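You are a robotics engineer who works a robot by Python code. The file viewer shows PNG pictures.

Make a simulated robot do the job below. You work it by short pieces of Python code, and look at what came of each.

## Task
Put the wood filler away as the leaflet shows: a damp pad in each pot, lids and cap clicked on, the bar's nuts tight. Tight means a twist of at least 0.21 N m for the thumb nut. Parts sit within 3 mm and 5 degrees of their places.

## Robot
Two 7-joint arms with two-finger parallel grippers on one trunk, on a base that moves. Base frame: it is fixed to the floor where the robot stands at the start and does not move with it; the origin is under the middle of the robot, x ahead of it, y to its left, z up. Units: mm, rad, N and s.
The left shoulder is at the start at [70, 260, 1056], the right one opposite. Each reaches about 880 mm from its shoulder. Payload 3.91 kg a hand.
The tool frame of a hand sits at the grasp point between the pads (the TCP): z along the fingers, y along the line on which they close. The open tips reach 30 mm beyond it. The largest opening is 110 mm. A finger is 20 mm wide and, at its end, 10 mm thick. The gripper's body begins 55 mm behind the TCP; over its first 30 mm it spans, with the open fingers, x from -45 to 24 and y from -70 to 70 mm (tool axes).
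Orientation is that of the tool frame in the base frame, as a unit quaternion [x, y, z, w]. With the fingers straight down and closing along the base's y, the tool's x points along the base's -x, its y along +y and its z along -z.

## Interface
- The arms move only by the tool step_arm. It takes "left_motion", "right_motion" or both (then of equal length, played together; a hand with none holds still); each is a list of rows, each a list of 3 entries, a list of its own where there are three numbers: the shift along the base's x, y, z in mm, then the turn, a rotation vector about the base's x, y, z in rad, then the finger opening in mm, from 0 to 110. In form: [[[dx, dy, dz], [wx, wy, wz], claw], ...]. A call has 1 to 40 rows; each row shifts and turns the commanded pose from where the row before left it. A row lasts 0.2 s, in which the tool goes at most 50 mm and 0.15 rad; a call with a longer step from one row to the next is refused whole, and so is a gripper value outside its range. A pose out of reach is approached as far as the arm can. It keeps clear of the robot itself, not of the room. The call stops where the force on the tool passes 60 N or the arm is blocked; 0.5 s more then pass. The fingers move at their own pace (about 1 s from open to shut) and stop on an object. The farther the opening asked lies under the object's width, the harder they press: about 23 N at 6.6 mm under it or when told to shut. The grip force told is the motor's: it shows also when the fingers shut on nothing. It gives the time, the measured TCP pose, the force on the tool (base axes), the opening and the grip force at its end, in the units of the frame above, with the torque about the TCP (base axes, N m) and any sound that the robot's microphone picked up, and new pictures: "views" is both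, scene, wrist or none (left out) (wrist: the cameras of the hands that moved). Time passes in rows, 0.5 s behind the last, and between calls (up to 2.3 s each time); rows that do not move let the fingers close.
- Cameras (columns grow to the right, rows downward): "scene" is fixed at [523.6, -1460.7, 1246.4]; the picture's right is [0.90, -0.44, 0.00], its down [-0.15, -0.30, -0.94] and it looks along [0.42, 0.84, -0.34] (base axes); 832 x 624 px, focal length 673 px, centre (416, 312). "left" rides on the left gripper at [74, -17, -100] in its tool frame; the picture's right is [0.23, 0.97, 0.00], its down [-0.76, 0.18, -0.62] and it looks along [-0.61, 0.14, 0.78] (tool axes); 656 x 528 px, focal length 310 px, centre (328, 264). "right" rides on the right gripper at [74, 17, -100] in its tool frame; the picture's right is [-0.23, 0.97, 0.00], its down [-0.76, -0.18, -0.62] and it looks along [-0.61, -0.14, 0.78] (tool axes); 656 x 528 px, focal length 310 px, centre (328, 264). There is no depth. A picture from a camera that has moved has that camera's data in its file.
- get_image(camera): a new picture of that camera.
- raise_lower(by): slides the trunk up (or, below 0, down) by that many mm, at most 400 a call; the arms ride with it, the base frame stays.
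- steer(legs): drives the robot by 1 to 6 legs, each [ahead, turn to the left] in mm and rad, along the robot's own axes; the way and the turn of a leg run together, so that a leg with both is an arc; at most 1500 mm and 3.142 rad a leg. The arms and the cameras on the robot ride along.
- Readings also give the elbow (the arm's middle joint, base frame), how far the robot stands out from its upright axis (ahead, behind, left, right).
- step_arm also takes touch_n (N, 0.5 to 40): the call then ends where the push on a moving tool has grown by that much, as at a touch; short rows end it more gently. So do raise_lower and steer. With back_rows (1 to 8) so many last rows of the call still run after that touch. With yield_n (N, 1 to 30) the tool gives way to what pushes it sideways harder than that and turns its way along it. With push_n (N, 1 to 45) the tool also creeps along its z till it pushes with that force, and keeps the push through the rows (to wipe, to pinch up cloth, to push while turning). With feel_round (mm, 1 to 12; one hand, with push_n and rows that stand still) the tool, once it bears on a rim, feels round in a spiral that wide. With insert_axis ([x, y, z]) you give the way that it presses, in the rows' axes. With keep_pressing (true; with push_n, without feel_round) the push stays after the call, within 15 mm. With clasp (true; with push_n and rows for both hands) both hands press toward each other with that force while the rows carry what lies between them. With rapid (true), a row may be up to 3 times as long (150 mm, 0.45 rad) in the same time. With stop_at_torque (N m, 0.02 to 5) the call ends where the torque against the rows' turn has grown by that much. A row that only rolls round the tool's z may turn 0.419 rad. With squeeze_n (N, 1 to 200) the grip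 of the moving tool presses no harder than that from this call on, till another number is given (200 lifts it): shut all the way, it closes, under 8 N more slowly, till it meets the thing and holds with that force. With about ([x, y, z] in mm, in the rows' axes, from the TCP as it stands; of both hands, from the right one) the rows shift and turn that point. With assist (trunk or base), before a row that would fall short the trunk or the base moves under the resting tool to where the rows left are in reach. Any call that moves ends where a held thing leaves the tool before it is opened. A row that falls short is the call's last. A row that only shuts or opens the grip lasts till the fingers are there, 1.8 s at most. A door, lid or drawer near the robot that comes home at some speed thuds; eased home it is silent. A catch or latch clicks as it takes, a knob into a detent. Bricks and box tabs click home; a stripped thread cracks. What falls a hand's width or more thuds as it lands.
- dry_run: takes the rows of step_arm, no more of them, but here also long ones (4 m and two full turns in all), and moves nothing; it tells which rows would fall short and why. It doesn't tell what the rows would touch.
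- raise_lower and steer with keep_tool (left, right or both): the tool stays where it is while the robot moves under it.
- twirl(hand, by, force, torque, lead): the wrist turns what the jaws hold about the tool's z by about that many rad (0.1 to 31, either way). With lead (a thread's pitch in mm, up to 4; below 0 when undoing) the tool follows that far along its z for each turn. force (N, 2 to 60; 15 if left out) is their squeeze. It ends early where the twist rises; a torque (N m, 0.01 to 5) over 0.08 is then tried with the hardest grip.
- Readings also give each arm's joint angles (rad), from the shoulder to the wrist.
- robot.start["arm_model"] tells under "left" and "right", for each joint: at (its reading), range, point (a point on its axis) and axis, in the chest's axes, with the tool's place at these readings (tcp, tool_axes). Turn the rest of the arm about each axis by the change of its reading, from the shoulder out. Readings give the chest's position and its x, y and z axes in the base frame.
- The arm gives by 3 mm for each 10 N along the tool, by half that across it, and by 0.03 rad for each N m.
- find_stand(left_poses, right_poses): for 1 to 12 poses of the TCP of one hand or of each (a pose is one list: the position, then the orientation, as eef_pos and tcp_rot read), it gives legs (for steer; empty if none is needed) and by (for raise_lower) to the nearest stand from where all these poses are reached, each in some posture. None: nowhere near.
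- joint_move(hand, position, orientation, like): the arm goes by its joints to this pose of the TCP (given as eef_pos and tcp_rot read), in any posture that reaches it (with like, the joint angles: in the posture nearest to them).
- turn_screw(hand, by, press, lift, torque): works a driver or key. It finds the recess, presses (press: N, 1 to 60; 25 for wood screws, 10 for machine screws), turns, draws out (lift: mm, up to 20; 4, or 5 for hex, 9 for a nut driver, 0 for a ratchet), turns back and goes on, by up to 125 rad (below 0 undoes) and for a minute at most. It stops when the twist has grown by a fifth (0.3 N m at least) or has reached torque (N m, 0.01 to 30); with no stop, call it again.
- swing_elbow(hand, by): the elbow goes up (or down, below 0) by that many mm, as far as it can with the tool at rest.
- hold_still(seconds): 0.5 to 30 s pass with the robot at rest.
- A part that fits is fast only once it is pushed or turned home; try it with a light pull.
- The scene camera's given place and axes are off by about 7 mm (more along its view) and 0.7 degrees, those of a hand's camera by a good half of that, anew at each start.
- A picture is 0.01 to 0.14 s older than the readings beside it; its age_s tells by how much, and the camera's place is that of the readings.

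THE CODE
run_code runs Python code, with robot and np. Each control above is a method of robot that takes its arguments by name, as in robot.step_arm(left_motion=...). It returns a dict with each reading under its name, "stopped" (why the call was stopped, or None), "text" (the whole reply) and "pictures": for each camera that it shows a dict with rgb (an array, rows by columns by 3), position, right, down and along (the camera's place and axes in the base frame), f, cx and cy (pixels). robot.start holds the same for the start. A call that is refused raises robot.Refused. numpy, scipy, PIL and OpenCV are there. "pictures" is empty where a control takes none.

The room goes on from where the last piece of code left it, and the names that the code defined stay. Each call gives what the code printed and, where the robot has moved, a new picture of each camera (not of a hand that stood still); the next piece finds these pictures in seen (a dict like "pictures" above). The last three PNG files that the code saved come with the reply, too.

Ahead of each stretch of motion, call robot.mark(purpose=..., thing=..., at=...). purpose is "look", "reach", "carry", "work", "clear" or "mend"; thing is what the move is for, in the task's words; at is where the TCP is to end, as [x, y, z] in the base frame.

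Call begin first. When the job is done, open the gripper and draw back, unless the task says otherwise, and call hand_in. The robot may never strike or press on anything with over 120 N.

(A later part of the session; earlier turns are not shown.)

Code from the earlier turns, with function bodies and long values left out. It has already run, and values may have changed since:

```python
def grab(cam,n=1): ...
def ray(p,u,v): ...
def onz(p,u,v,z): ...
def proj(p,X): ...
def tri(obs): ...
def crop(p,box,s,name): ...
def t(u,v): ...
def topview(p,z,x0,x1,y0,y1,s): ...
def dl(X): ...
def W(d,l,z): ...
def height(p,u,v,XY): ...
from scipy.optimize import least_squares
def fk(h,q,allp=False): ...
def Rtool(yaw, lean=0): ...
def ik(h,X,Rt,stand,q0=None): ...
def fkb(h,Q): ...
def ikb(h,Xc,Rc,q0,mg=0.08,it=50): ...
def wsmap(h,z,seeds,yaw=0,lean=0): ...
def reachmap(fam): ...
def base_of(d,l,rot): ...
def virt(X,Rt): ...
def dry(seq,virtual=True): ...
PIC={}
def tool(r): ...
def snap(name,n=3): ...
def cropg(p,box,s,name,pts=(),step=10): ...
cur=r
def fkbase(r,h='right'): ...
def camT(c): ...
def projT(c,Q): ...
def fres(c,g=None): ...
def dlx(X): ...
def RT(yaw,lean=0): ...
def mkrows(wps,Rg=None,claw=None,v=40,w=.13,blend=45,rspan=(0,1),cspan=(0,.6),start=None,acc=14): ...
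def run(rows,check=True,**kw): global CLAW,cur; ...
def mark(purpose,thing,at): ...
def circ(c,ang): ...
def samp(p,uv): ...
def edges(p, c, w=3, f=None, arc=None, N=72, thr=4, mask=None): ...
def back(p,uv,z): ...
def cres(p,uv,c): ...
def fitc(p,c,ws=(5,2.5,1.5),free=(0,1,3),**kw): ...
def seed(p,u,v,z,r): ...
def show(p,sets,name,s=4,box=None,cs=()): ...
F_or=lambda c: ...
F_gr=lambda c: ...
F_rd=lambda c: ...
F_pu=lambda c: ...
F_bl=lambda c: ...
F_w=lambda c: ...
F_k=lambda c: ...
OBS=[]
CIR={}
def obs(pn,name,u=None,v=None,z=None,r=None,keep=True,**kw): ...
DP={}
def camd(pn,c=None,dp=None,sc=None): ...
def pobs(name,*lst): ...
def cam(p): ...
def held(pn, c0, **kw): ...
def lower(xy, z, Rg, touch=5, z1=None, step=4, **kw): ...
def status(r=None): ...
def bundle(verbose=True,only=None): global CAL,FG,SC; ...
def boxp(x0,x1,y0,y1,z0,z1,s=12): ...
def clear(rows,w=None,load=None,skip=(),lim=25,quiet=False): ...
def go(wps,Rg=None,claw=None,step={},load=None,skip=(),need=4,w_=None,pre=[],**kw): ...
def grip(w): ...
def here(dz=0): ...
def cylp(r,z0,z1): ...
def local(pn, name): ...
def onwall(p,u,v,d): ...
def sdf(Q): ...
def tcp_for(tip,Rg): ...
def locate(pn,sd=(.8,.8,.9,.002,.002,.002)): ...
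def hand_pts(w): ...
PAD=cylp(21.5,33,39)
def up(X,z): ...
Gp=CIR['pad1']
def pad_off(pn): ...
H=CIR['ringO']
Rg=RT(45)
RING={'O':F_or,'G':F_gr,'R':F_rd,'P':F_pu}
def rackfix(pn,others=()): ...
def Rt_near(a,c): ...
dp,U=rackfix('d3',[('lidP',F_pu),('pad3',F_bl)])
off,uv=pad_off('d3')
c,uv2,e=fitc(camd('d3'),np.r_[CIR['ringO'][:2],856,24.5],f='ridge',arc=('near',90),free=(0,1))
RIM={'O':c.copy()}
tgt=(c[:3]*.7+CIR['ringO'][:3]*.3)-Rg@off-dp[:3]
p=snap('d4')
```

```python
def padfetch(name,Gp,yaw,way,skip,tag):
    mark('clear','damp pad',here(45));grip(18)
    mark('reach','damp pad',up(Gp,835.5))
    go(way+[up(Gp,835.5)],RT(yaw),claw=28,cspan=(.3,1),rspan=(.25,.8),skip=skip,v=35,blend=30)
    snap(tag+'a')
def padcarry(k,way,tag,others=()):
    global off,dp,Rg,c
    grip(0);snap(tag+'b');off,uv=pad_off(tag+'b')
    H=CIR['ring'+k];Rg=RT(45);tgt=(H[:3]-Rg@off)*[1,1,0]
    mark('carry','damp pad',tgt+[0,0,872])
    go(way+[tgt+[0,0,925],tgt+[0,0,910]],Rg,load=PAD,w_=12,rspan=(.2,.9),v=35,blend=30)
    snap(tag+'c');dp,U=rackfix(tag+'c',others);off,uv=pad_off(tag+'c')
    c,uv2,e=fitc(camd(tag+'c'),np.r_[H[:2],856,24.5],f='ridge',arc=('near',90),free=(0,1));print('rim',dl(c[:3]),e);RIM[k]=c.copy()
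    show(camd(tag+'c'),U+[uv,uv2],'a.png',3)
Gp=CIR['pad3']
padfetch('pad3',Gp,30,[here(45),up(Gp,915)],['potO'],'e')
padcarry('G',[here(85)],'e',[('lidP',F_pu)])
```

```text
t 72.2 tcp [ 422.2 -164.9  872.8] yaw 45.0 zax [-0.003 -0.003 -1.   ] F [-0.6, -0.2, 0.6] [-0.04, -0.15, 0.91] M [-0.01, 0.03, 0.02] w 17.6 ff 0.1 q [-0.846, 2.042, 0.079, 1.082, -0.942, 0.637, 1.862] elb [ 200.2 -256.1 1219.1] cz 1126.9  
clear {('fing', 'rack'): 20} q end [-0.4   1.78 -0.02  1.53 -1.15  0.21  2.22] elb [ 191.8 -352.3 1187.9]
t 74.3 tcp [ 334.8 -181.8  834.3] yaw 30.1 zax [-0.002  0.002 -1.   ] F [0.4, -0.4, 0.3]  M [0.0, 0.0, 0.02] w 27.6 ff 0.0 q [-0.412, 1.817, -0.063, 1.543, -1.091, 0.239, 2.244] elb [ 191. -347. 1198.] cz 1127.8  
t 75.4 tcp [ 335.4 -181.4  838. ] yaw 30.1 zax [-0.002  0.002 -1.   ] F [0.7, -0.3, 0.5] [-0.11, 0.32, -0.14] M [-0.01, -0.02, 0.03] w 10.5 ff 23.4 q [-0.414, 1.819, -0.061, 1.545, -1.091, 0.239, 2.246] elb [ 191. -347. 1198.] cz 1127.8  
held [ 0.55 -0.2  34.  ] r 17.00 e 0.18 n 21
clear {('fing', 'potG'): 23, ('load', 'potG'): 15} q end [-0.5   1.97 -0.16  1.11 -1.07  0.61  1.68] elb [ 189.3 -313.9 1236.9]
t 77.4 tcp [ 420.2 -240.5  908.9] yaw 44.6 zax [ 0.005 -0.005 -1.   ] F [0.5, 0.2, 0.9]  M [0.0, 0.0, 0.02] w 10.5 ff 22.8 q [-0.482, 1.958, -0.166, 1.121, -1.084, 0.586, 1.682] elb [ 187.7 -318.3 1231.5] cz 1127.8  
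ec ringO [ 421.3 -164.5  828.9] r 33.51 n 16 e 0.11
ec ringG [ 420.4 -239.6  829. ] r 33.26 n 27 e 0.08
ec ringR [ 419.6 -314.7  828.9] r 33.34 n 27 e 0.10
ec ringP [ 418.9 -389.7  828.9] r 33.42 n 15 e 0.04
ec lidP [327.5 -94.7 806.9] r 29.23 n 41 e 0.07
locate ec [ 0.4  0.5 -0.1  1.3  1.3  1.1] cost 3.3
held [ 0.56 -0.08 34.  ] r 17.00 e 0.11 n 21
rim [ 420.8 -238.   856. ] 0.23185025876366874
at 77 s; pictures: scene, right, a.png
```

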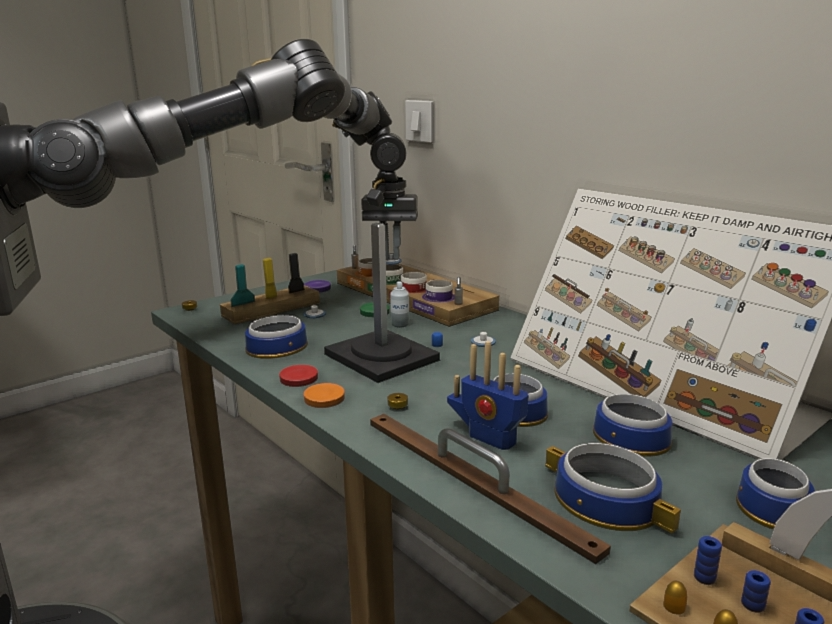

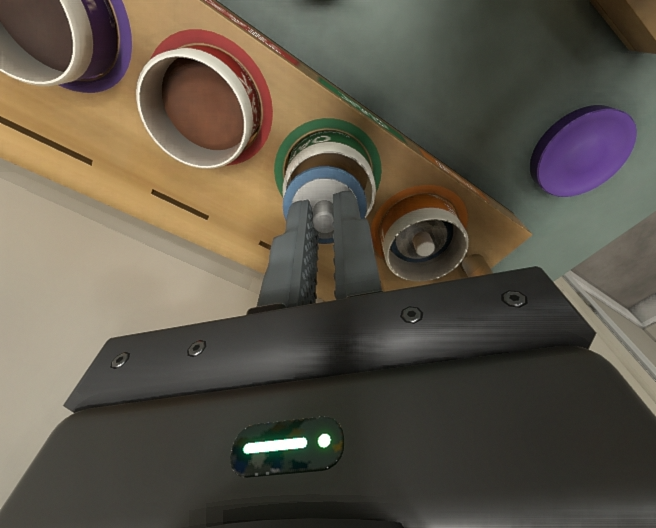

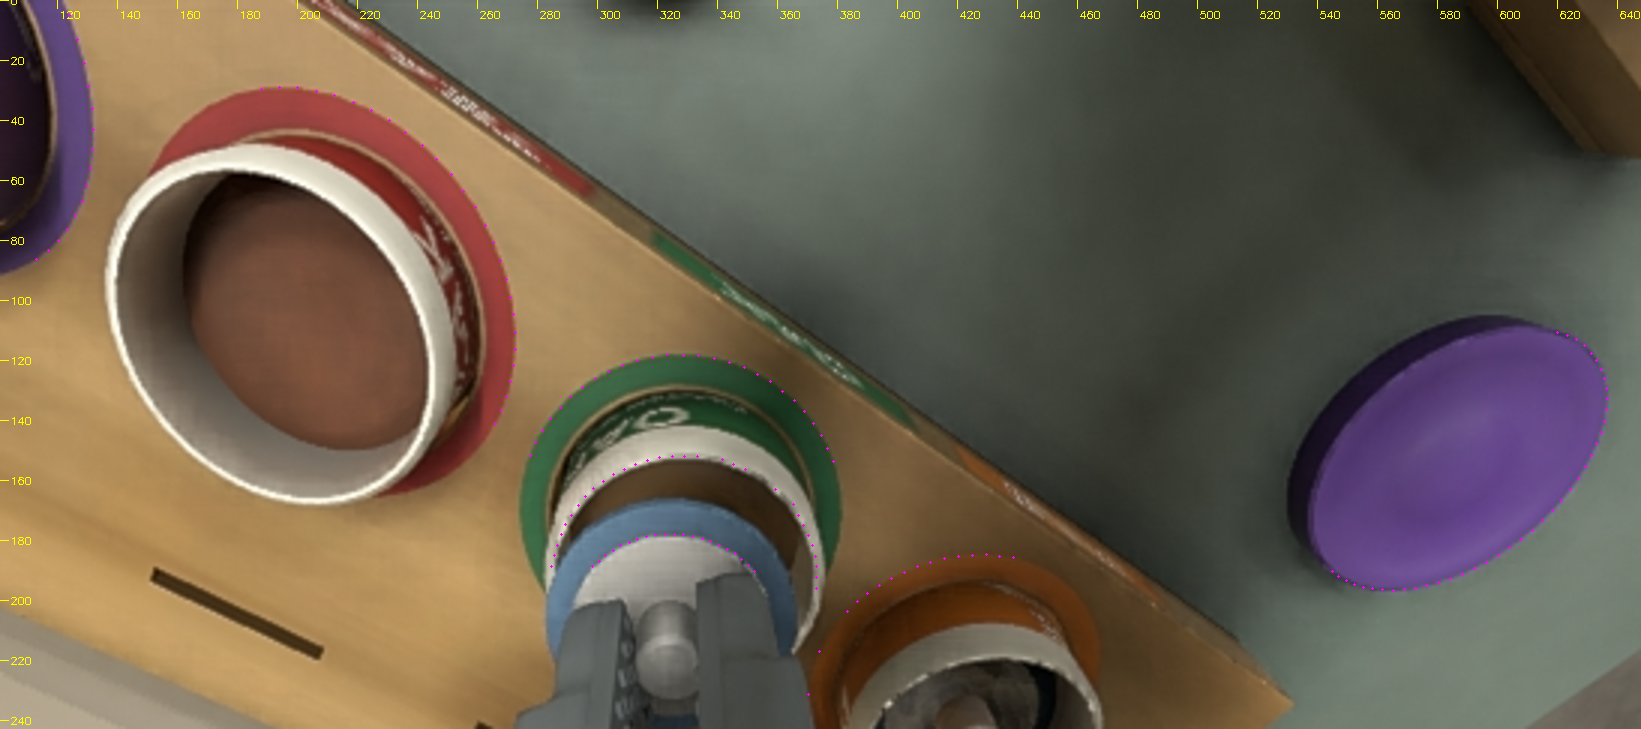

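```python
def padlower(k,tag):
    tgt=(c[:3]*.7+CIR['ring'+k][:3]*.3)-Rg@off-dp[:3]
    lower(tgt,867.5,Rg,touch=3,z1=898);snap(tag+'d')
    d_=rackfix(tag+'d')[0];z=cur['right_eef_pos'][2]+d_[2];print('true z',z);return z
z=padlower('G','e')
assert z<875.5
mark('clear','damp pad',here(45));grip(18)
mark('reach','damp pad',W(231,-233,835.5))
go([here(50),W(231,-236,935),W(231,-236,885)],RT(90),claw=28,cspan=(.3,1),rspan=(.15,.75),skip=['potG'],v=35,blend=30)
snap('f0');obs('f0','pad2',*proj(camd('f0'),W(231,-233,800.8)),800.8,21.45,f=F_bl,arc=('far',110),ws=(8,4,2,1.5))
```

```text
t 80.2 tcp [ 421.9 -236.5  873.4] yaw 45.1 zax [-0.001  0.004 -1.   ] F [0.0, 1.0, 0.0]  M [-0.01, -0.01, 0.01] w 10.5 ff 23.1 q [-0.595, 1.923, -0.106, 1.112, -1.011, 0.571, 1.709] elb [ 194.7 -313.1 1216.2] cz 1127.7 STOP stopped in row 11 (right hand): the force on the tool changed by as much as was asked; the commanded pose now lies on the row's line, as far along as the tool g 
ed ringO [ 422.4 -163.6  828.9] r 33.51 n 7 e 0.07
ed ringG [ 421.3 -238.5  829. ] r 33.26 n 27 e 0.08
ed ringR [ 420.5 -313.4  828.9] r 33.34 n 27 e 0.08
locate ed [-0.6 -0.6  0.2 -0.2 -0.1  0.4] cost 2.3
true z 873.6428076598258
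t 81.0 tcp [ 422.  -236.5  873.2] yaw 45.1 zax [-0.001  0.004 -1.   ] F [-0.2, 0.3, 0.5] [0.12, -0.02, 0.5] M [-0.01, -0.03, -0.01] w 17.2 ff 0.0 q [-0.597, 1.923, -0.106, 1.112, -1.011, 0.572, 1.709] elb [ 194.7 -313.1 1216.2] cz 1127.8  
clear {('fing', 'rack'): 19} q end [ 0.37  1.99 -0.79  2.06 -1.05  0.17  1.42] elb [ 139.5 -425.8 1260.5]
t 83.8 tcp [ 229.1 -237.8  884.4] yaw 90.2 zax [-0.004 -0.001 -1.   ] F [-0.3, -0.4, -0.2]  M [-0.02, 0.0, 0.0] w 27.7 ff 0.1 q [0.342, 2.005, -0.796, 2.07, -1.019, 0.173, 1.426] elb [ 140.6 -423.9 1265.7] cz 1128.3  
f0 pad2 [ 228.3 -234.8  800.8] r 21.42 n 41 e 0.12
at 84 s; pictures: scene, right
```

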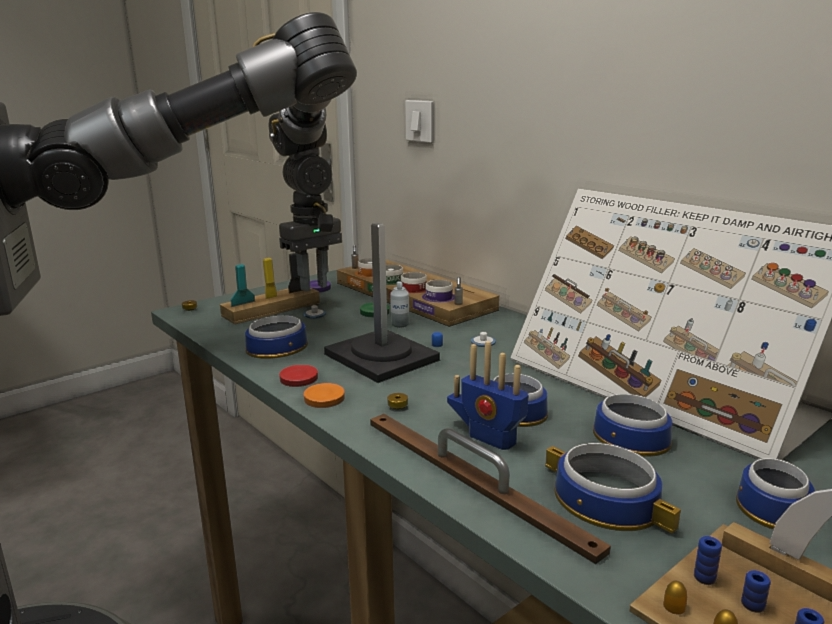

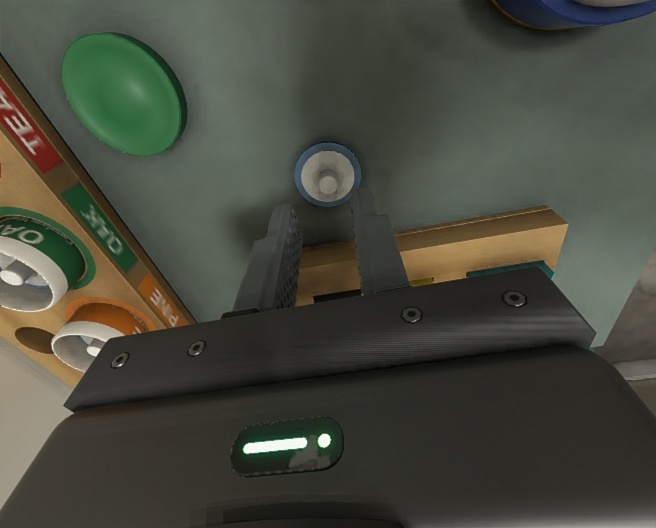

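```python
Gp=CIR['pad2']
go([up(Gp,860),up(Gp,835.5)],RT(90),v=22);snap('fa')
padcarry('R',[here(80)],'f',[('lidG',F_gr)])
z=padlower('R','f')
```

```text
clear {('body', 'yellow'): 22, ('body', 'black'): 21} q end [ 0.32  1.91 -0.86  2.04 -0.97  0.07  1.42] elb [ 155.1 -416.8 1232.4]
t 84.9 tcp [ 230.6 -234.   837.8] yaw 90.1 zax [ 0.006 -0.001 -1.   ] F [0.8, 0.4, -0.1]  M [0.03, -0.01, 0.01] w 27.7 ff 0.1 q [0.316, 1.911, -0.857, 2.042, -0.967, 0.061, 1.417] elb [ 154.5 -416.  1232.5] cz 1128.3  
t 85.7 tcp [ 229.4 -233.8  837.1] yaw 90.1 zax [ 0.006 -0.001 -1.   ] F [0.8, 0.2, 0.8] [0.11, 0.19, -0.15] M [-0.01, 0.02, 0.0] w 10.4 ff 23.2 q [0.316, 1.911, -0.855, 2.044, -0.969, 0.061, 1.421] elb [ 155.7 -415.4 1235.3] cz 1128.3  
held [ 1.28 -0.04 34.  ] r 17.00 e 0.14 n 21
clear {('fing', 'potR'): 23, ('body', 'yellow'): 21, ('body', 'black'): 20, ('load', 'potR'): 15} q end [-0.22  1.89 -0.4   1.05 -1.15  0.58  1.49] elb [ 181.3 -357.8 1227. ]
t 88.6 tcp [ 420.8 -313.7  909.7] yaw 45.0 zax [-0.006 -0.002 -1.   ] F [-0.5, 0.4, 0.1]  M [-0.01, -0.02, 0.01] w 10.4 ff 23.7 q [-0.227, 1.89, -0.407, 1.049, -1.15, 0.586, 1.482] elb [ 183.  -355.3 1228.3] cz 1128.3  
fc ringO [ 421.4 -163.6  828.9] r 33.51 n 11 e 0.18
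fc ringG [ 420.6 -238.8  829. ] r 33.26 n 26 e 0.12
fc ringR [ 419.8 -314.   828.9] r 33.34 n 27 e 0.10
fc ringP [ 419.  -389.1  828.9] r 33.42 n 27 e 0.08
fc lidG [ 325.2 -303.   806.8] r 29.51 n 24 e 0.21
locate fc [ 0.3 -0.1 -0.7  1.3 -0.4  0.1] cost 5.6
held [ 1.28 -0.08 34.01] r 17.00 e 0.08 n 21
rim [ 419.6 -314.4  856. ] 0.17305832896192375
t 91.3 tcp [ 421.2 -313.9  875.5] yaw 45.1 zax [ 0.002  0.007 -1.   ] F [-0.3, -0.6, 0.0]  M [-0.01, 0.0, 0.02] w 10.4 ff 22.7 q [-0.248, 1.831, -0.387, 1.052, -1.11, 0.532, 1.497] elb [ 184.8 -360.3 1203.6] cz 1128.3 STOP stopped in row 11 (right hand): the force on the tool changed by as much as was asked; the commanded pose now lies on the row's line, as far along as the tool g 
fd ringG [ 421.  -239.2  829. ] r 33.26 n 26 e 0.16
fd ringR [ 420.3 -314.4  828.9] r 33.34 n 27 e 0.09
fd ringP [ 419.7 -389.5  828.9] r 33.42 n 27 e 0.10
locate fd [-0.2  0.4 -0.4 -0.1  0.2 -1.5] cost 2.6
true z 875.0864958530512
at 91 s; pictures: scene, right, a.png
```

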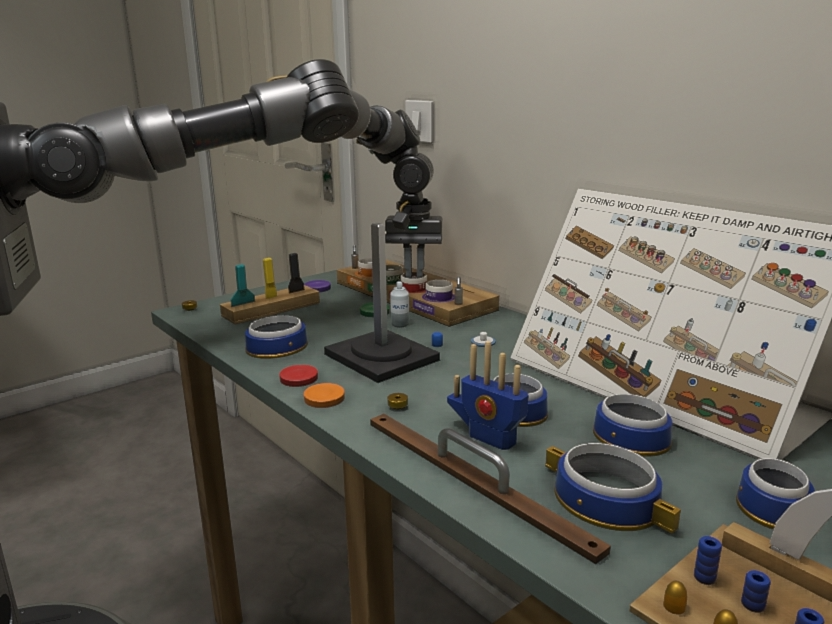

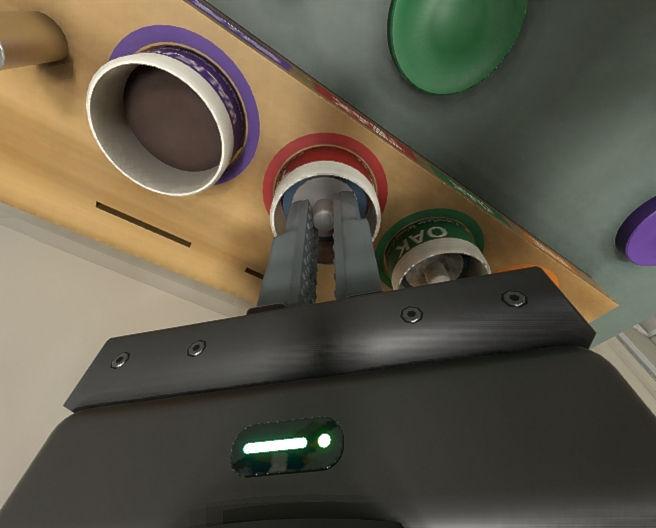

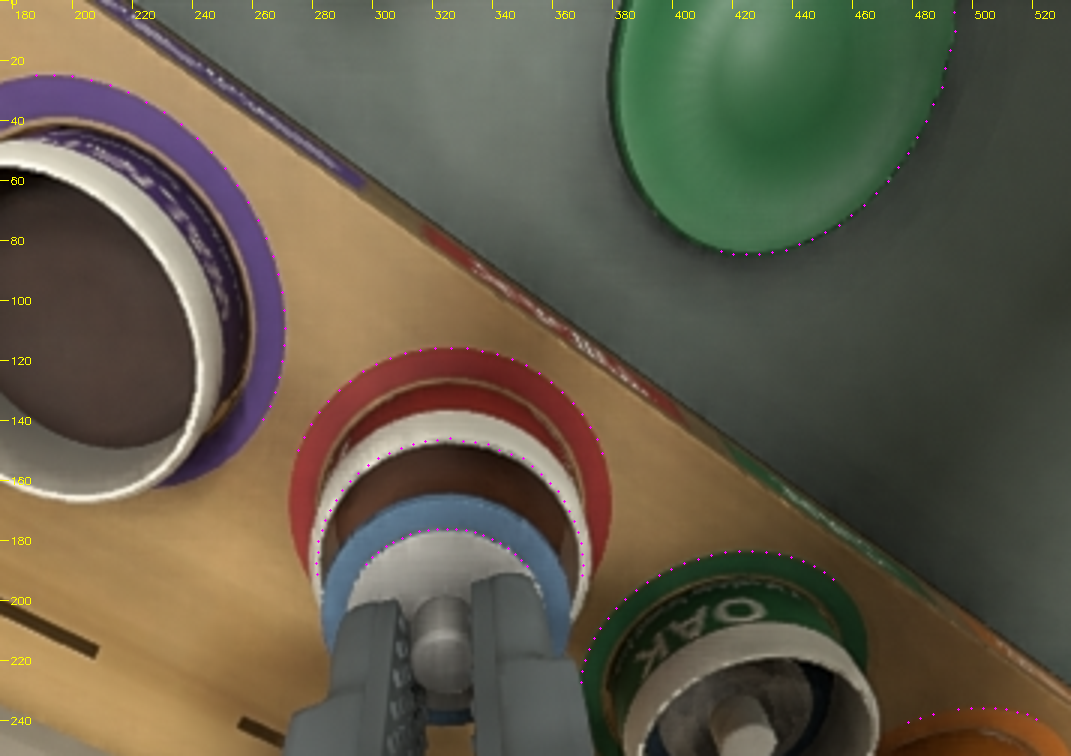

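```python
a=camd('r1');print(dl(onz(a,3,189,813)))
mark('clear','damp pad',here(45));grip(18)
mark('reach','damp pad',W(371,-557,835.5))
go([here(60),W(371,-557,935),W(371,-557,885)],RT(45),claw=28,cspan=(.3,1),skip=['potR'],v=35,blend=30)
snap('h0');obs('h0','pad4',*proj(camd('h0'),W(371,-557,800.8)),800.8,21.45,f=F_bl,arc=('far',110),ws=(8,4,2,1.5))
rows=mkrows([up(CIR['pad4'],835.5)],RT(45),v=22);clear(rows,lim=70)
```

```text
[ 363.8 -552.5  813. ]
t 92.0 tcp [ 419.5 -313.6  874.7] yaw 45.1 zax [ 0.     0.006 -1.   ] F [0.0, 0.4, -0.3] [0.18, 0.03, 0.5] M [-0.01, -0.01, -0.01] w 17.6 ff 0.2 q [-0.241, 1.829, -0.389, 1.056, -1.112, 0.527, 1.499] elb [ 184.8 -360.3 1203.6] cz 1128.3  
clear {('fing', 'studR'): 22, ('fing', 'rack'): 22} q end [ 0.7   1.9  -1.58  0.85 -1.03  0.74  1.07] elb [ 137.1 -461.5 1200.3]
t 94.8 tcp [ 372.4 -555.8  884.5] yaw 45.0 zax [ 0.002 -0.001 -1.   ] F [0.1, 0.0, -0.2]  M [0.0, 0.0, 0.01] w 27.9 ff 0.1 q [0.7, 1.899, -1.587, 0.838, -1.026, 0.738, 1.061] elb [ 137.  -459.7 1199.3] cz 1128.3  
h0 pad4 [ 368.5 -556.9  800.8] r 21.50 n 45 e 0.08
clear {('fing', 'cap'): 42, ('fing', 'leaflet'): 49, ('body', 'studR'): 63, ('body', 'leaflet'): 11, ('wrist', 'leaflet'): 56, ('forearm', 'post'): 60} q end [ 0.88  1.85 -1.79  0.85 -0.94  0.69  1.12] elb [ 139.3 -465.9 1171.9]
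at 95 s; pictures: scene, right
```

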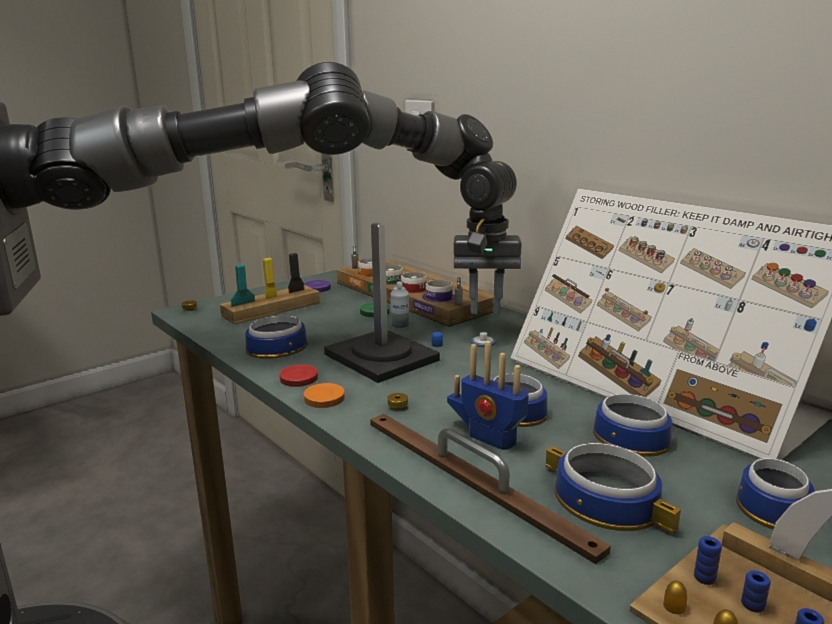

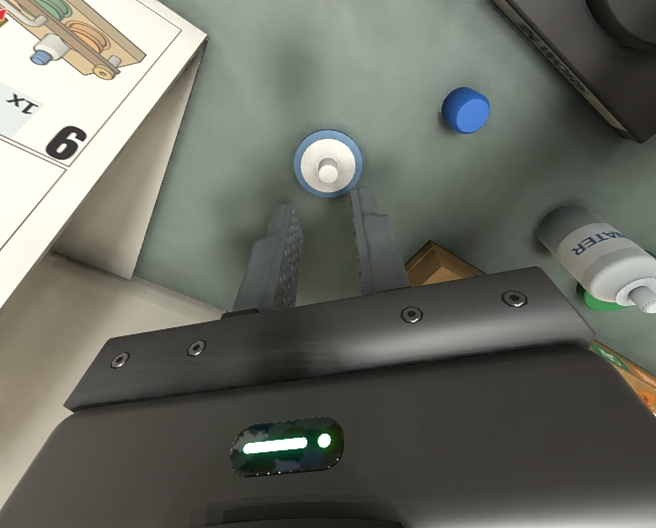

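```python
print('leaflet corner',dl(onz(camd('h0'),207,37,797)))
Gp=CIR['pad4']
go([up(Gp,860),up(Gp,835.5)],RT(45),v=22);snap('ha')
padcarry('P',[here(100)],'h',[('lidG',F_gr)])
z=padlower('P','h')
```

```text
leaflet corner [ 345.2 -643.2  797. ]
clear {('body', 'leaflet'): 11} q end [ 0.88  1.85 -1.79  0.85 -0.94  0.69  1.12] elb [ 139.3 -465.9 1171.8]
t 95.9 tcp [ 368.2 -556.5  835.2] yaw 45.0 zax [ 0.004 -0.001 -1.   ] F [0.0, -0.5, -0.3]  M [-0.04, 0.0, 0.01] w 27.9 ff 0.1 q [0.89, 1.864, -1.791, 0.867, -0.934, 0.677, 1.121] elb [ 138.1 -469.  1172.9] cz 1128.3  
t 96.7 tcp [ 367.8 -558.9  835.6] yaw 44.9 zax [ 0.001 -0.004 -1.   ] F [0.6, -0.5, 0.3] [0.13, 0.08, -0.2] M [0.0, 0.01, 0.0] w 10.7 ff 22.8 q [0.892, 1.862, -1.796, 0.86, -0.934, 0.681, 1.122] elb [ 138.8 -468.5 1171.9] cz 1128.3  
held [-0.55 -0.17 34.  ] r 17.00 e 0.05 n 21
clear {('fing', 'studR'): 14, ('fing', 'potP'): 23, ('body', 'leaflet'): 13, ('load', 'studR'): 6, ('load', 'potP'): 15} q end [ 0.05  1.85 -0.69  0.93 -1.21  0.59  1.27] elb [ 173.  -389.7 1214.5]
t 99.3 tcp [ 419.  -387.5  909.9] yaw 44.9 zax [ 0.001 -0.004 -1.   ] F [0.2, -0.6, 0.1]  M [0.02, 0.02, -0.02] w 10.7 ff 22.8 q [0.047, 1.866, -0.712, 0.955, -1.176, 0.613, 1.307] elb [ 172.8 -388.6 1215. ] cz 1127.0  
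hc ringG [ 419.8 -239.1  829. ] r 33.26 n 18 e 0.16
hc ringR [ 419.2 -313.9  828.9] r 33.34 n 25 e 0.11
hc ringP [ 418.7 -388.8  828.9] r 33.42 n 27 e 0.06
hc lidG [ 324.8 -303.3  806.8] r 29.28 n 41 e 0.16
locate hc [ 0.6 -0.2  0.   0.9  0.1 -2.5] cost 4.4
held [-0.56 -0.13 34.  ] r 17.00 e 0.06 n 21
rim [ 420.2 -389.2  856. ] 0.12953051660029358
t 102.1 tcp [ 419.7 -389.5  874.4] yaw 44.7 zax [-0.003  0.003 -1.   ] F [0.8, 0.2, 0.6]  M [-0.02, 0.0, 0.0] w 10.7 ff 23.5 q [0.061, 1.801, -0.73, 0.934, -1.143, 0.578, 1.309] elb [ 179.9 -392.5 1195.7] cz 1126.9 STOP stopped in row 11 (right hand): the force on the tool changed by as much as was asked; the commanded pose now lies on the row's line, as far along as the tool g 
hd ringR [ 420.  -314.1  828.9] r 33.34 n 26 e 0.15
hd ringP [ 419.2 -389.3  828.9] r 33.42 n 27 e 0.10
locate hd [ 0.2  0.3 -0.3 -0.  -0.1  0.8] cost 1.3
true z 874.076970505382
at 102 s; pictures: scene, right, a.png
```

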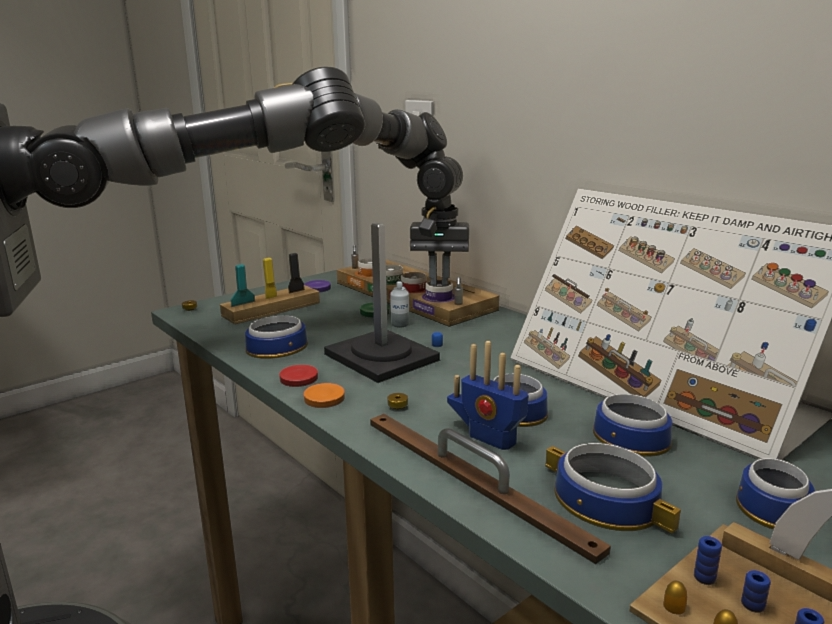

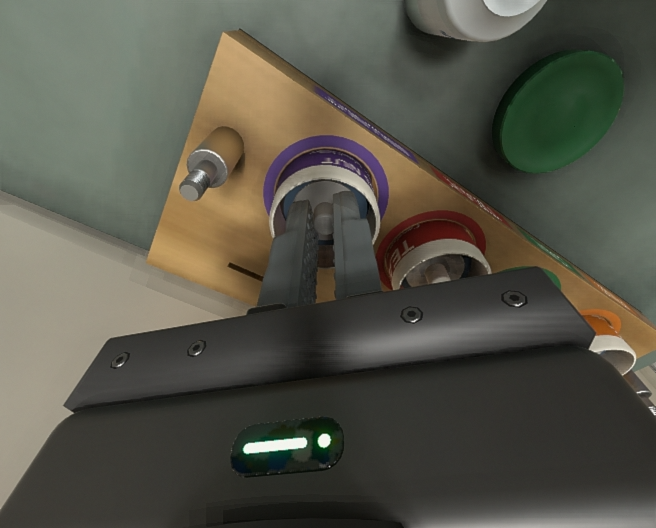

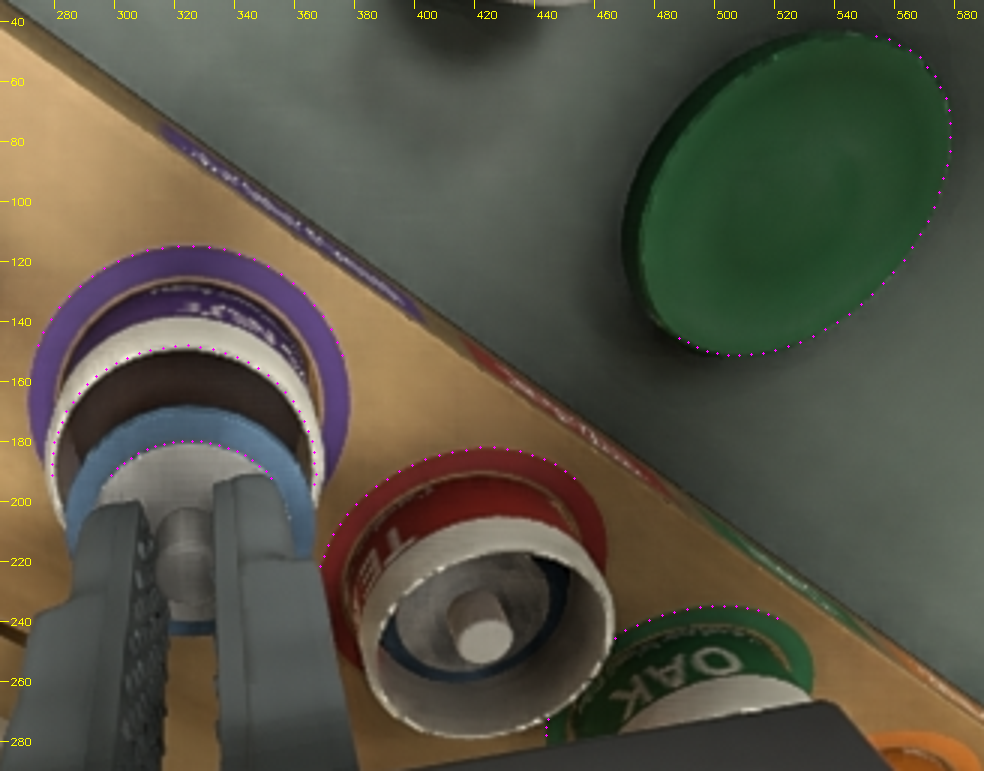

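```python
Gp=CIR['lidG']
mark('clear','damp pad',here(45));grip(18)
mark('reach','green lid',up(Gp,829.5))
go([here(55),up(Gp,930),up(Gp,860)],RT(50),claw=76,cspan=(.25,1),skip=['potP'],v=35,blend=30)
snap('lg0');c,uv=obs('lg0','lidG',f=F_gr,arc=('far',60),keep=False,mask=lambda q:285<q[0]<370)
a=camd('lg0');c2,uv2,e=fitc(a,np.r_[Gp[:2],796.3,29.6],f=F_gr,arc=('near',70),free=(0,1));print(dl(c2[:3]),e)
show(a,[uv,uv2],'a.png',6)
```

```text
t 102.7 tcp [ 419.7 -389.5  874. ] yaw 44.7 zax [-0.003  0.003 -1.   ] F [-0.2, 0.4, 0.0] [0.03, 0.11, 0.68] M [0.0, -0.01, -0.01] w 17.6 ff 0.1 q [0.059, 1.799, -0.73, 0.932, -1.143, 0.578, 1.309] elb [ 179.9 -392.5 1195.7] cz 1127.0  
clear {('fing', 'studR'): 24, ('fing', 'potR'): 24, ('fing', 'rack'): 13} q end [ 0.56  1.89 -1.02  1.61 -1.13  0.25  1.68] elb [ 148.1 -436.9 1213.8]
t 104.9 tcp [ 325.  -303.3  859.7] yaw 50.5 zax [-0.001 -0.003 -1.   ] F [0.3, 0.4, 0.2]  M [-0.02, -0.04, 0.0] w 75.9 ff 0.1 q [0.543, 1.895, -1.016, 1.618, -1.108, 0.255, 1.688] elb [ 147.4 -436.1 1216.9] cz 1127.0  
lg0 lidG [ 326.2 -302.5  806.8] r 28.92 n 24 e 0.19
[ 326.1 -302.4  796.3] 0.29193768106296986
at 105 s; pictures: scene, right, a.png
```

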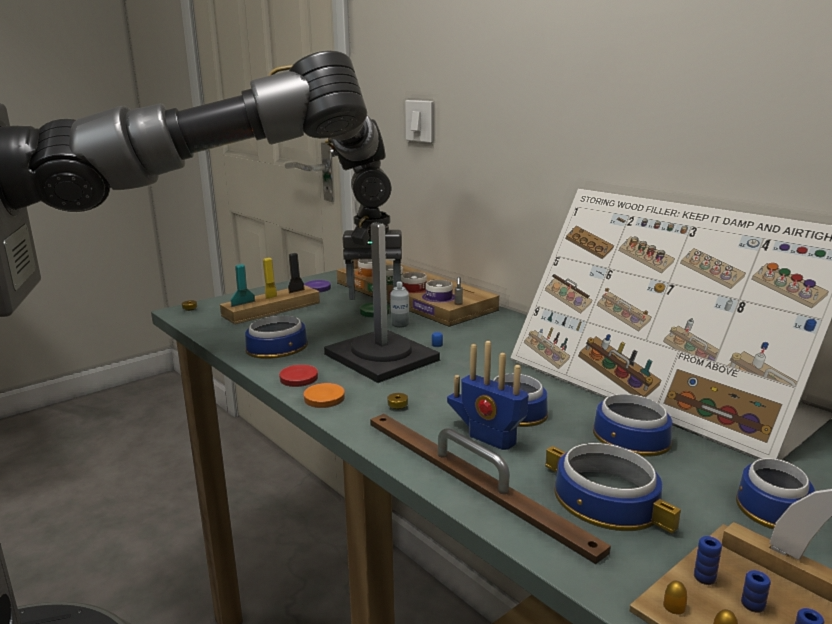

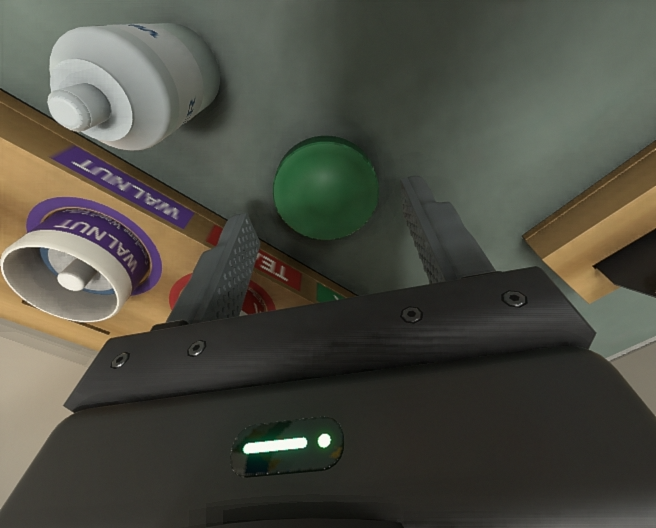

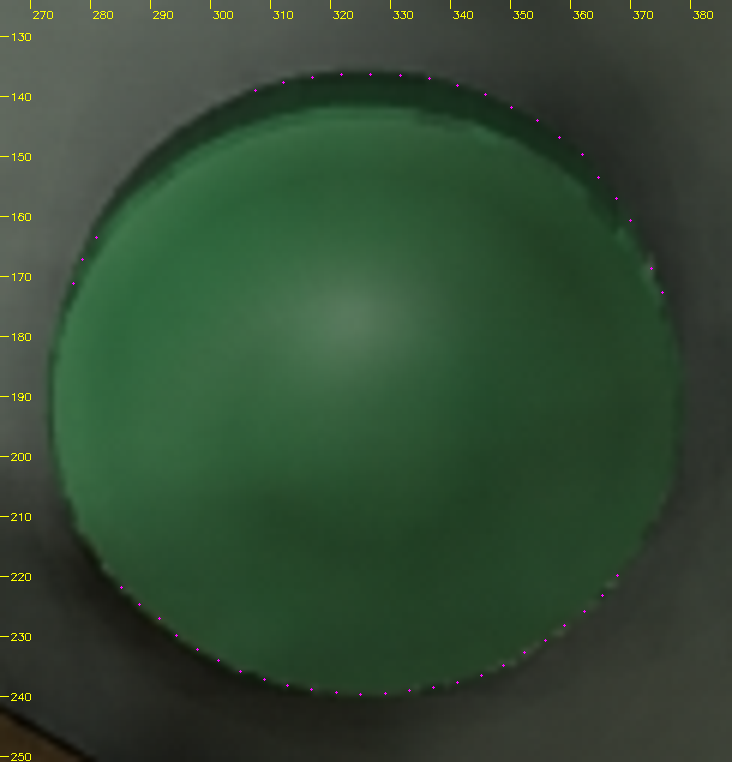

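```python
LID=cylp(29.5,22,34)
FL={'G':F_gr,'P':F_pu,'R':F_rd,'O':lambda c:c[...,0]-c[...,2]}
def lid_off(pn,k,z0=22.5):
    # far top edge and near bottom edge of the held lid, one axis
    p=camd(pn);X,Rt=tool(p['r']);X=X+DP.get(pn,np.zeros(6))[:3];c=np.r_[up(X,X[2]-z0),29.35]
    for w in (5,2.5,1.5):
        u1=edges(p,c,w,f=FL[k],arc=('far',62),thr=2);u2=edges(p,c+[0,0,-10.5,.2],w,f=FL[k],arc=('near',65),thr=1.2)
        s=least_squares(lambda x:np.r_[cres(p,u1,np.r_[x,29.35]),cres(p,u2,np.r_[x,29.35]+[0,0,-10.5,.2])],c[:3],loss='cauchy',f_scale=.4);c[:3]=s.x
    o=Rt.T@(c[:3]-X);print('lid held',np.round(o,2),len(u1),len(u2),'e %.2f'%np.median(np.abs(s.fun)));return o,np.r_[u1,u2]
def lidcarry(k,way,tag,others=(),yaw=45,**kw):
    global off,dp,Rg,c
    grip(0);snap(tag+'b');off,uv=lid_off(tag+'b',k)
    H=RIM[k];Rg=RT(yaw);tgt=(H[:3]-Rg@off)*[1,1,0]
    mark('carry',NAME[k]+' lid',tgt+[0,0,881])
    go(way+[tgt+[0,0,930],tgt+[0,0,910]],Rg,load=LID,w_=60,rspan=(.2,.9),v=38,blend=30,**kw)
    snap(tag+'c');dp,U=rackfix(tag+'c',others);off,uv=lid_off(tag+'c',k)
    show(camd(tag+'c'),U+[uv],'a.png',3)
NAME={'G':'green','P':'purple','R':'red','O':'orange'}
go([up(c2,829.8)],RT(50),v=15,need=-1);snap('lga')
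lidcarry('G',[here(90)],'lg',[('lidP',F_pu)])
```

```text
clear {('fing', 'potR'): 23, ('fing', 'rack'): 9} q end [ 0.54  1.85 -1.08  1.59 -1.05  0.23  1.69] elb [ 154.7 -431.  1201.3]
t 106.0 tcp [ 326.1 -303.2  830.4] yaw 49.7 zax [ 0.002  0.007 -1.   ] F [0.7, -0.5, -0.5]  M [-0.03, -0.01, -0.01] w 75.9 ff 0.1 q [0.543, 1.855, -1.084, 1.599, -1.035, 0.229, 1.702] elb [ 154.2 -433.1 1202.7] cz 1127.0  
t 107.1 tcp [ 326.8 -302.9  830.6] yaw 49.7 zax [ 0.005  0.006 -1.   ] F [0.8, -0.2, 0.7] [0.0, -0.06, 0.39] M [0.02, 0.02, 0.02] w 57.7 ff 22.9 q [0.543, 1.854, -1.08, 1.599, -1.037, 0.227, 1.703] elb [ 155.8 -432.2 1200.5] cz 1127.0  
lid held [ 0.43 -0.45 24.11] 25 24 e 0.15
clear {('fing', 'potG'): 23, ('fing', 'rack'): 15, ('load', 'potG'): 20} q end [-0.55  1.89  0.08  1.02 -1.28  0.48  1.54] elb [ 193.8 -320.2 1213.1]
t 109.2 tcp [ 419.6 -236.8  910. ] yaw 45.0 zax [-0.008 -0.    -1.   ] F [0.4, 0.9, -0.4]  M [-0.01, -0.01, -0.01] w 57.7 ff 22.8 q [-0.511, 1.958, -0.117, 1.089, -1.124, 0.6, 1.648] elb [ 189.  -313.  1228.9] cz 1125.9  
numpy/_core/fromnumeric.py:3860: RuntimeWarning: Mean of empty slice.
  return _methods._mean(a, axis=axis, dtype=dtype,
numpy/_core/_methods.py:144: RuntimeWarning: invalid value encountered in scalar divide
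  ret = ret.dtype.type(ret / rcount)
lgc ringO [ 362.3 -197.3  828.9] r 33.51 n 0 e nan
lgc ringG [ 419.6 -239.4  829. ] r 33.26 n 27 e 0.08
lgc ringR [ 418.9 -314.5  828.9] r 33.34 n 27 e 0.09
lgc ringP [ 418.4 -389.6  828.9] r 33.42 n 15 e 0.06
lgc lidP [326.4 -94.4 806.9] r 29.28 n 41 e 0.08
locate lgc [ 1.1  0.3 -0.3  1.5  0.3 -0.1] cost 3.0
lid held [ 0.51 -0.47 24.36] 25 22 e 0.17
at 109 s; pictures: scene, right, a.png
```

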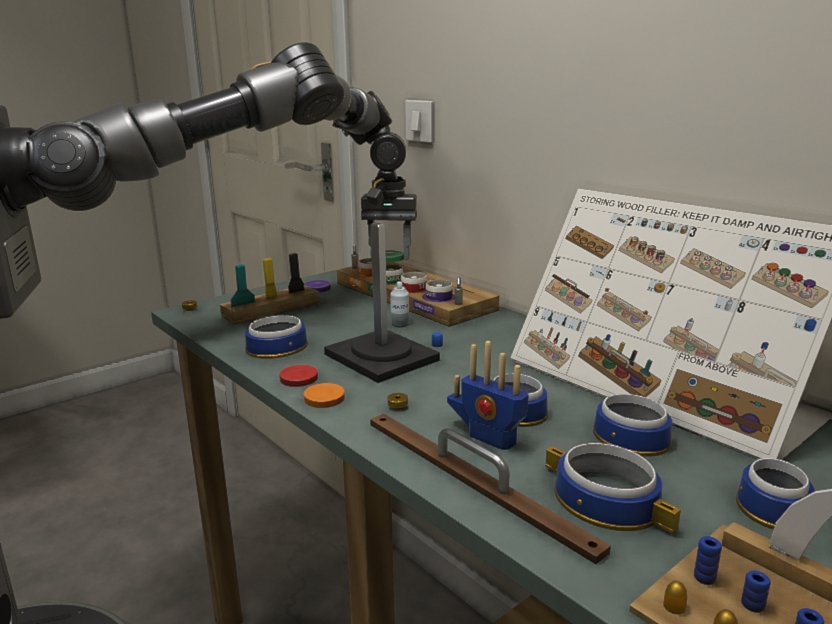

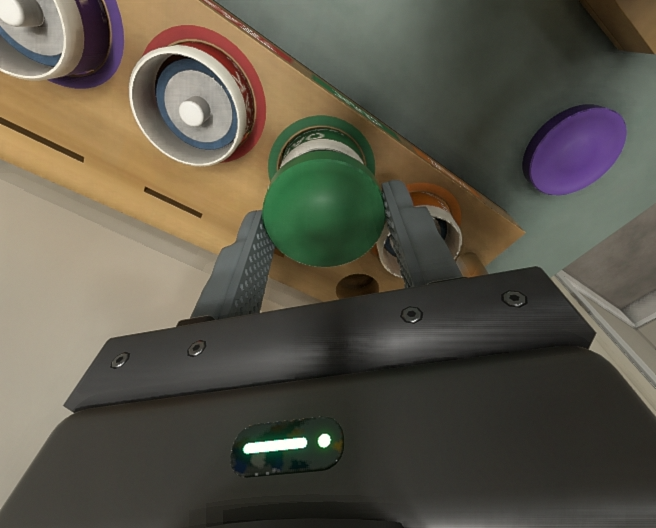

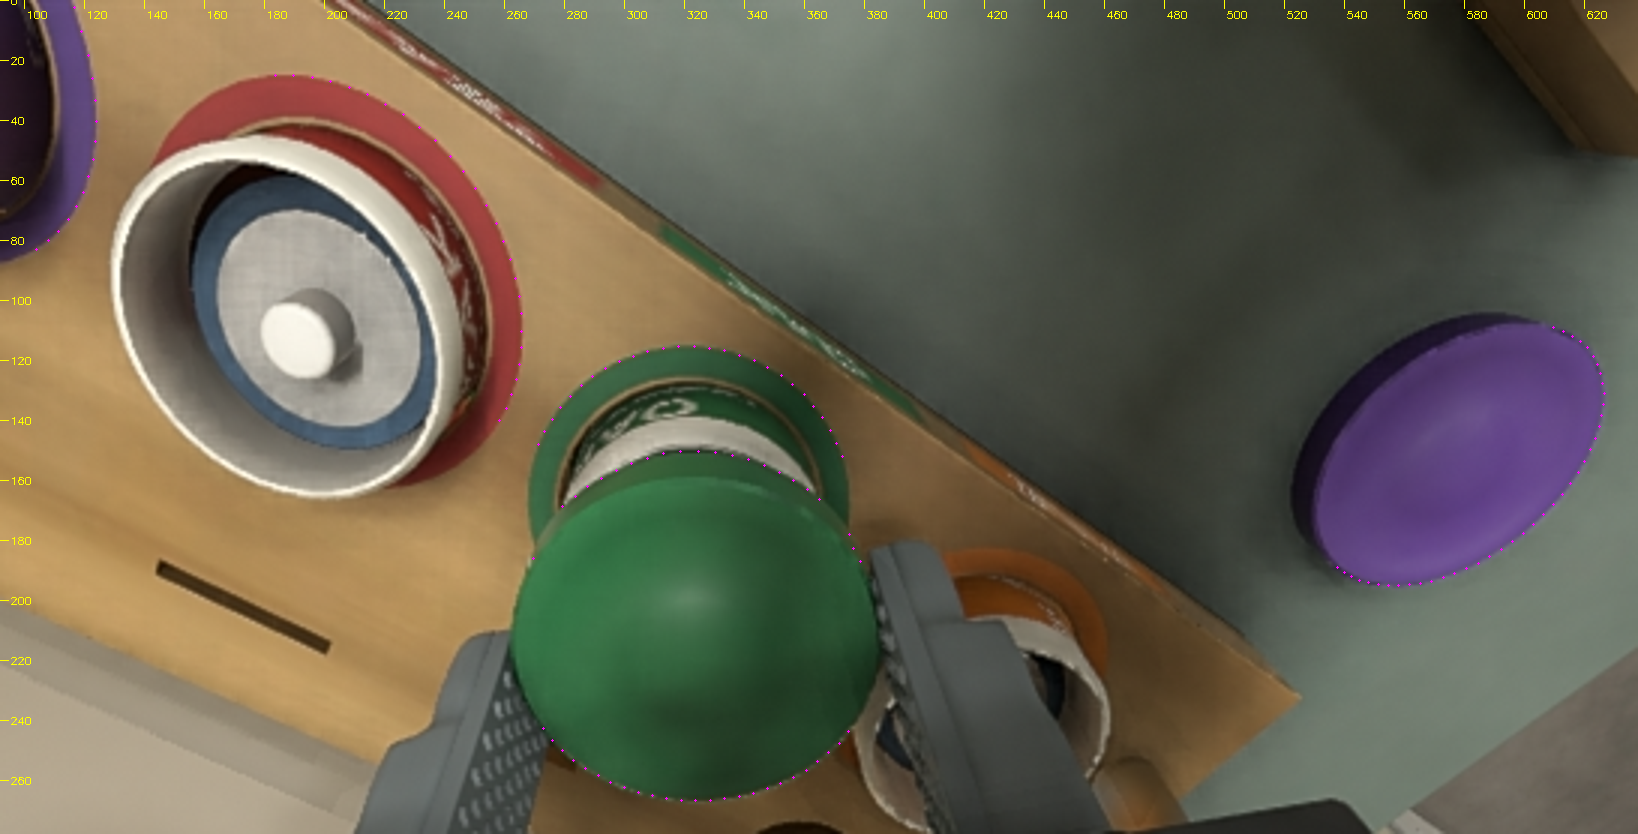

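```python
OBS[:]=[o for o in OBS if len(o[2])>4]
a=camd('lgc')
cR,u_,e=fitc(a,np.r_[RIM['R'][:2],856,24.5],f='ridge',free=(0,1,2));print('rimR',dl(cR[:3]),e)
cB,u1,e=fitc(a,np.r_[cR[:2],847,25.9],f=F_w,arc=('near',60),free=(2,));print('band z',cB[2],e)
ZB=cB[2]
def potfix(pn,k,hw=48):
    c,u2,e=fitc(camd(pn),np.r_[RIM[k][:2],ZB,25.9],f=F_w,arc=('near',hw),free=(0,1),ws=(2.5,1.5));print('pot',k,dl(c[:3]),'was',dl(RIM[k][:3]),e,len(u2));return c
c=potfix('lgc','G')
tgt=(c[:3]+RIM['G'][:3])/2-Rg@off-dp[:3]
lower(tgt,878,Rg,touch=7,z1=896,step=3)
snap('lgd');d_=rackfix('lgd')[0];print('true z',cur['right_eef_pos'][2]+d_[2]);lid_off('lgd','G')
```

```text
rimR [ 420.3 -314.4  855.5] 0.09682497922662356
band z 843.1487611998706 0.36403446389322525
pot G [ 421.1 -237.7  843.1] was [ 420.8 -238.   856. ] 0.23166213052208448 18
t 112.2 tcp [ 421.2 -239.3  883.2] yaw 44.9 zax [ 0.004  0.001 -1.   ] F [0.7, -0.8, -0.2]  M [0.01, 0.0, -0.02] w 57.7 ff 23.1 q [-0.553, 1.918, -0.089, 1.107, -1.073, 0.55, 1.676] elb [ 193.8 -318.9 1217.4] cz 1125.8 STOP stopped in row 11 (right hand): the force on the tool changed by as much as was asked; the commanded pose now lies on the row's line, as far along as the tool g ['heard: snap']
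lgd ringO [ 427.6 -161.9  828.9] r 33.51 n 4 e 0.35
lgd ringG [ 421.2 -241.   829. ] r 33.26 n 27 e 0.14
lgd ringR [ 420.4 -316.2  828.9] r 33.34 n 27 e 0.17
lgd ringP [ 419.3 -389.   828.9] r 33.42 n 0 e nan
locate lgd [ 0.9  2.1 -5.1 -6.3 -0.  -2.8] cost 93.1
true z 878.0550178483388
lid held [ 0.36 -0.78 24.57] 25 11 e 0.16
at 112 s; pictures: scene, right
```

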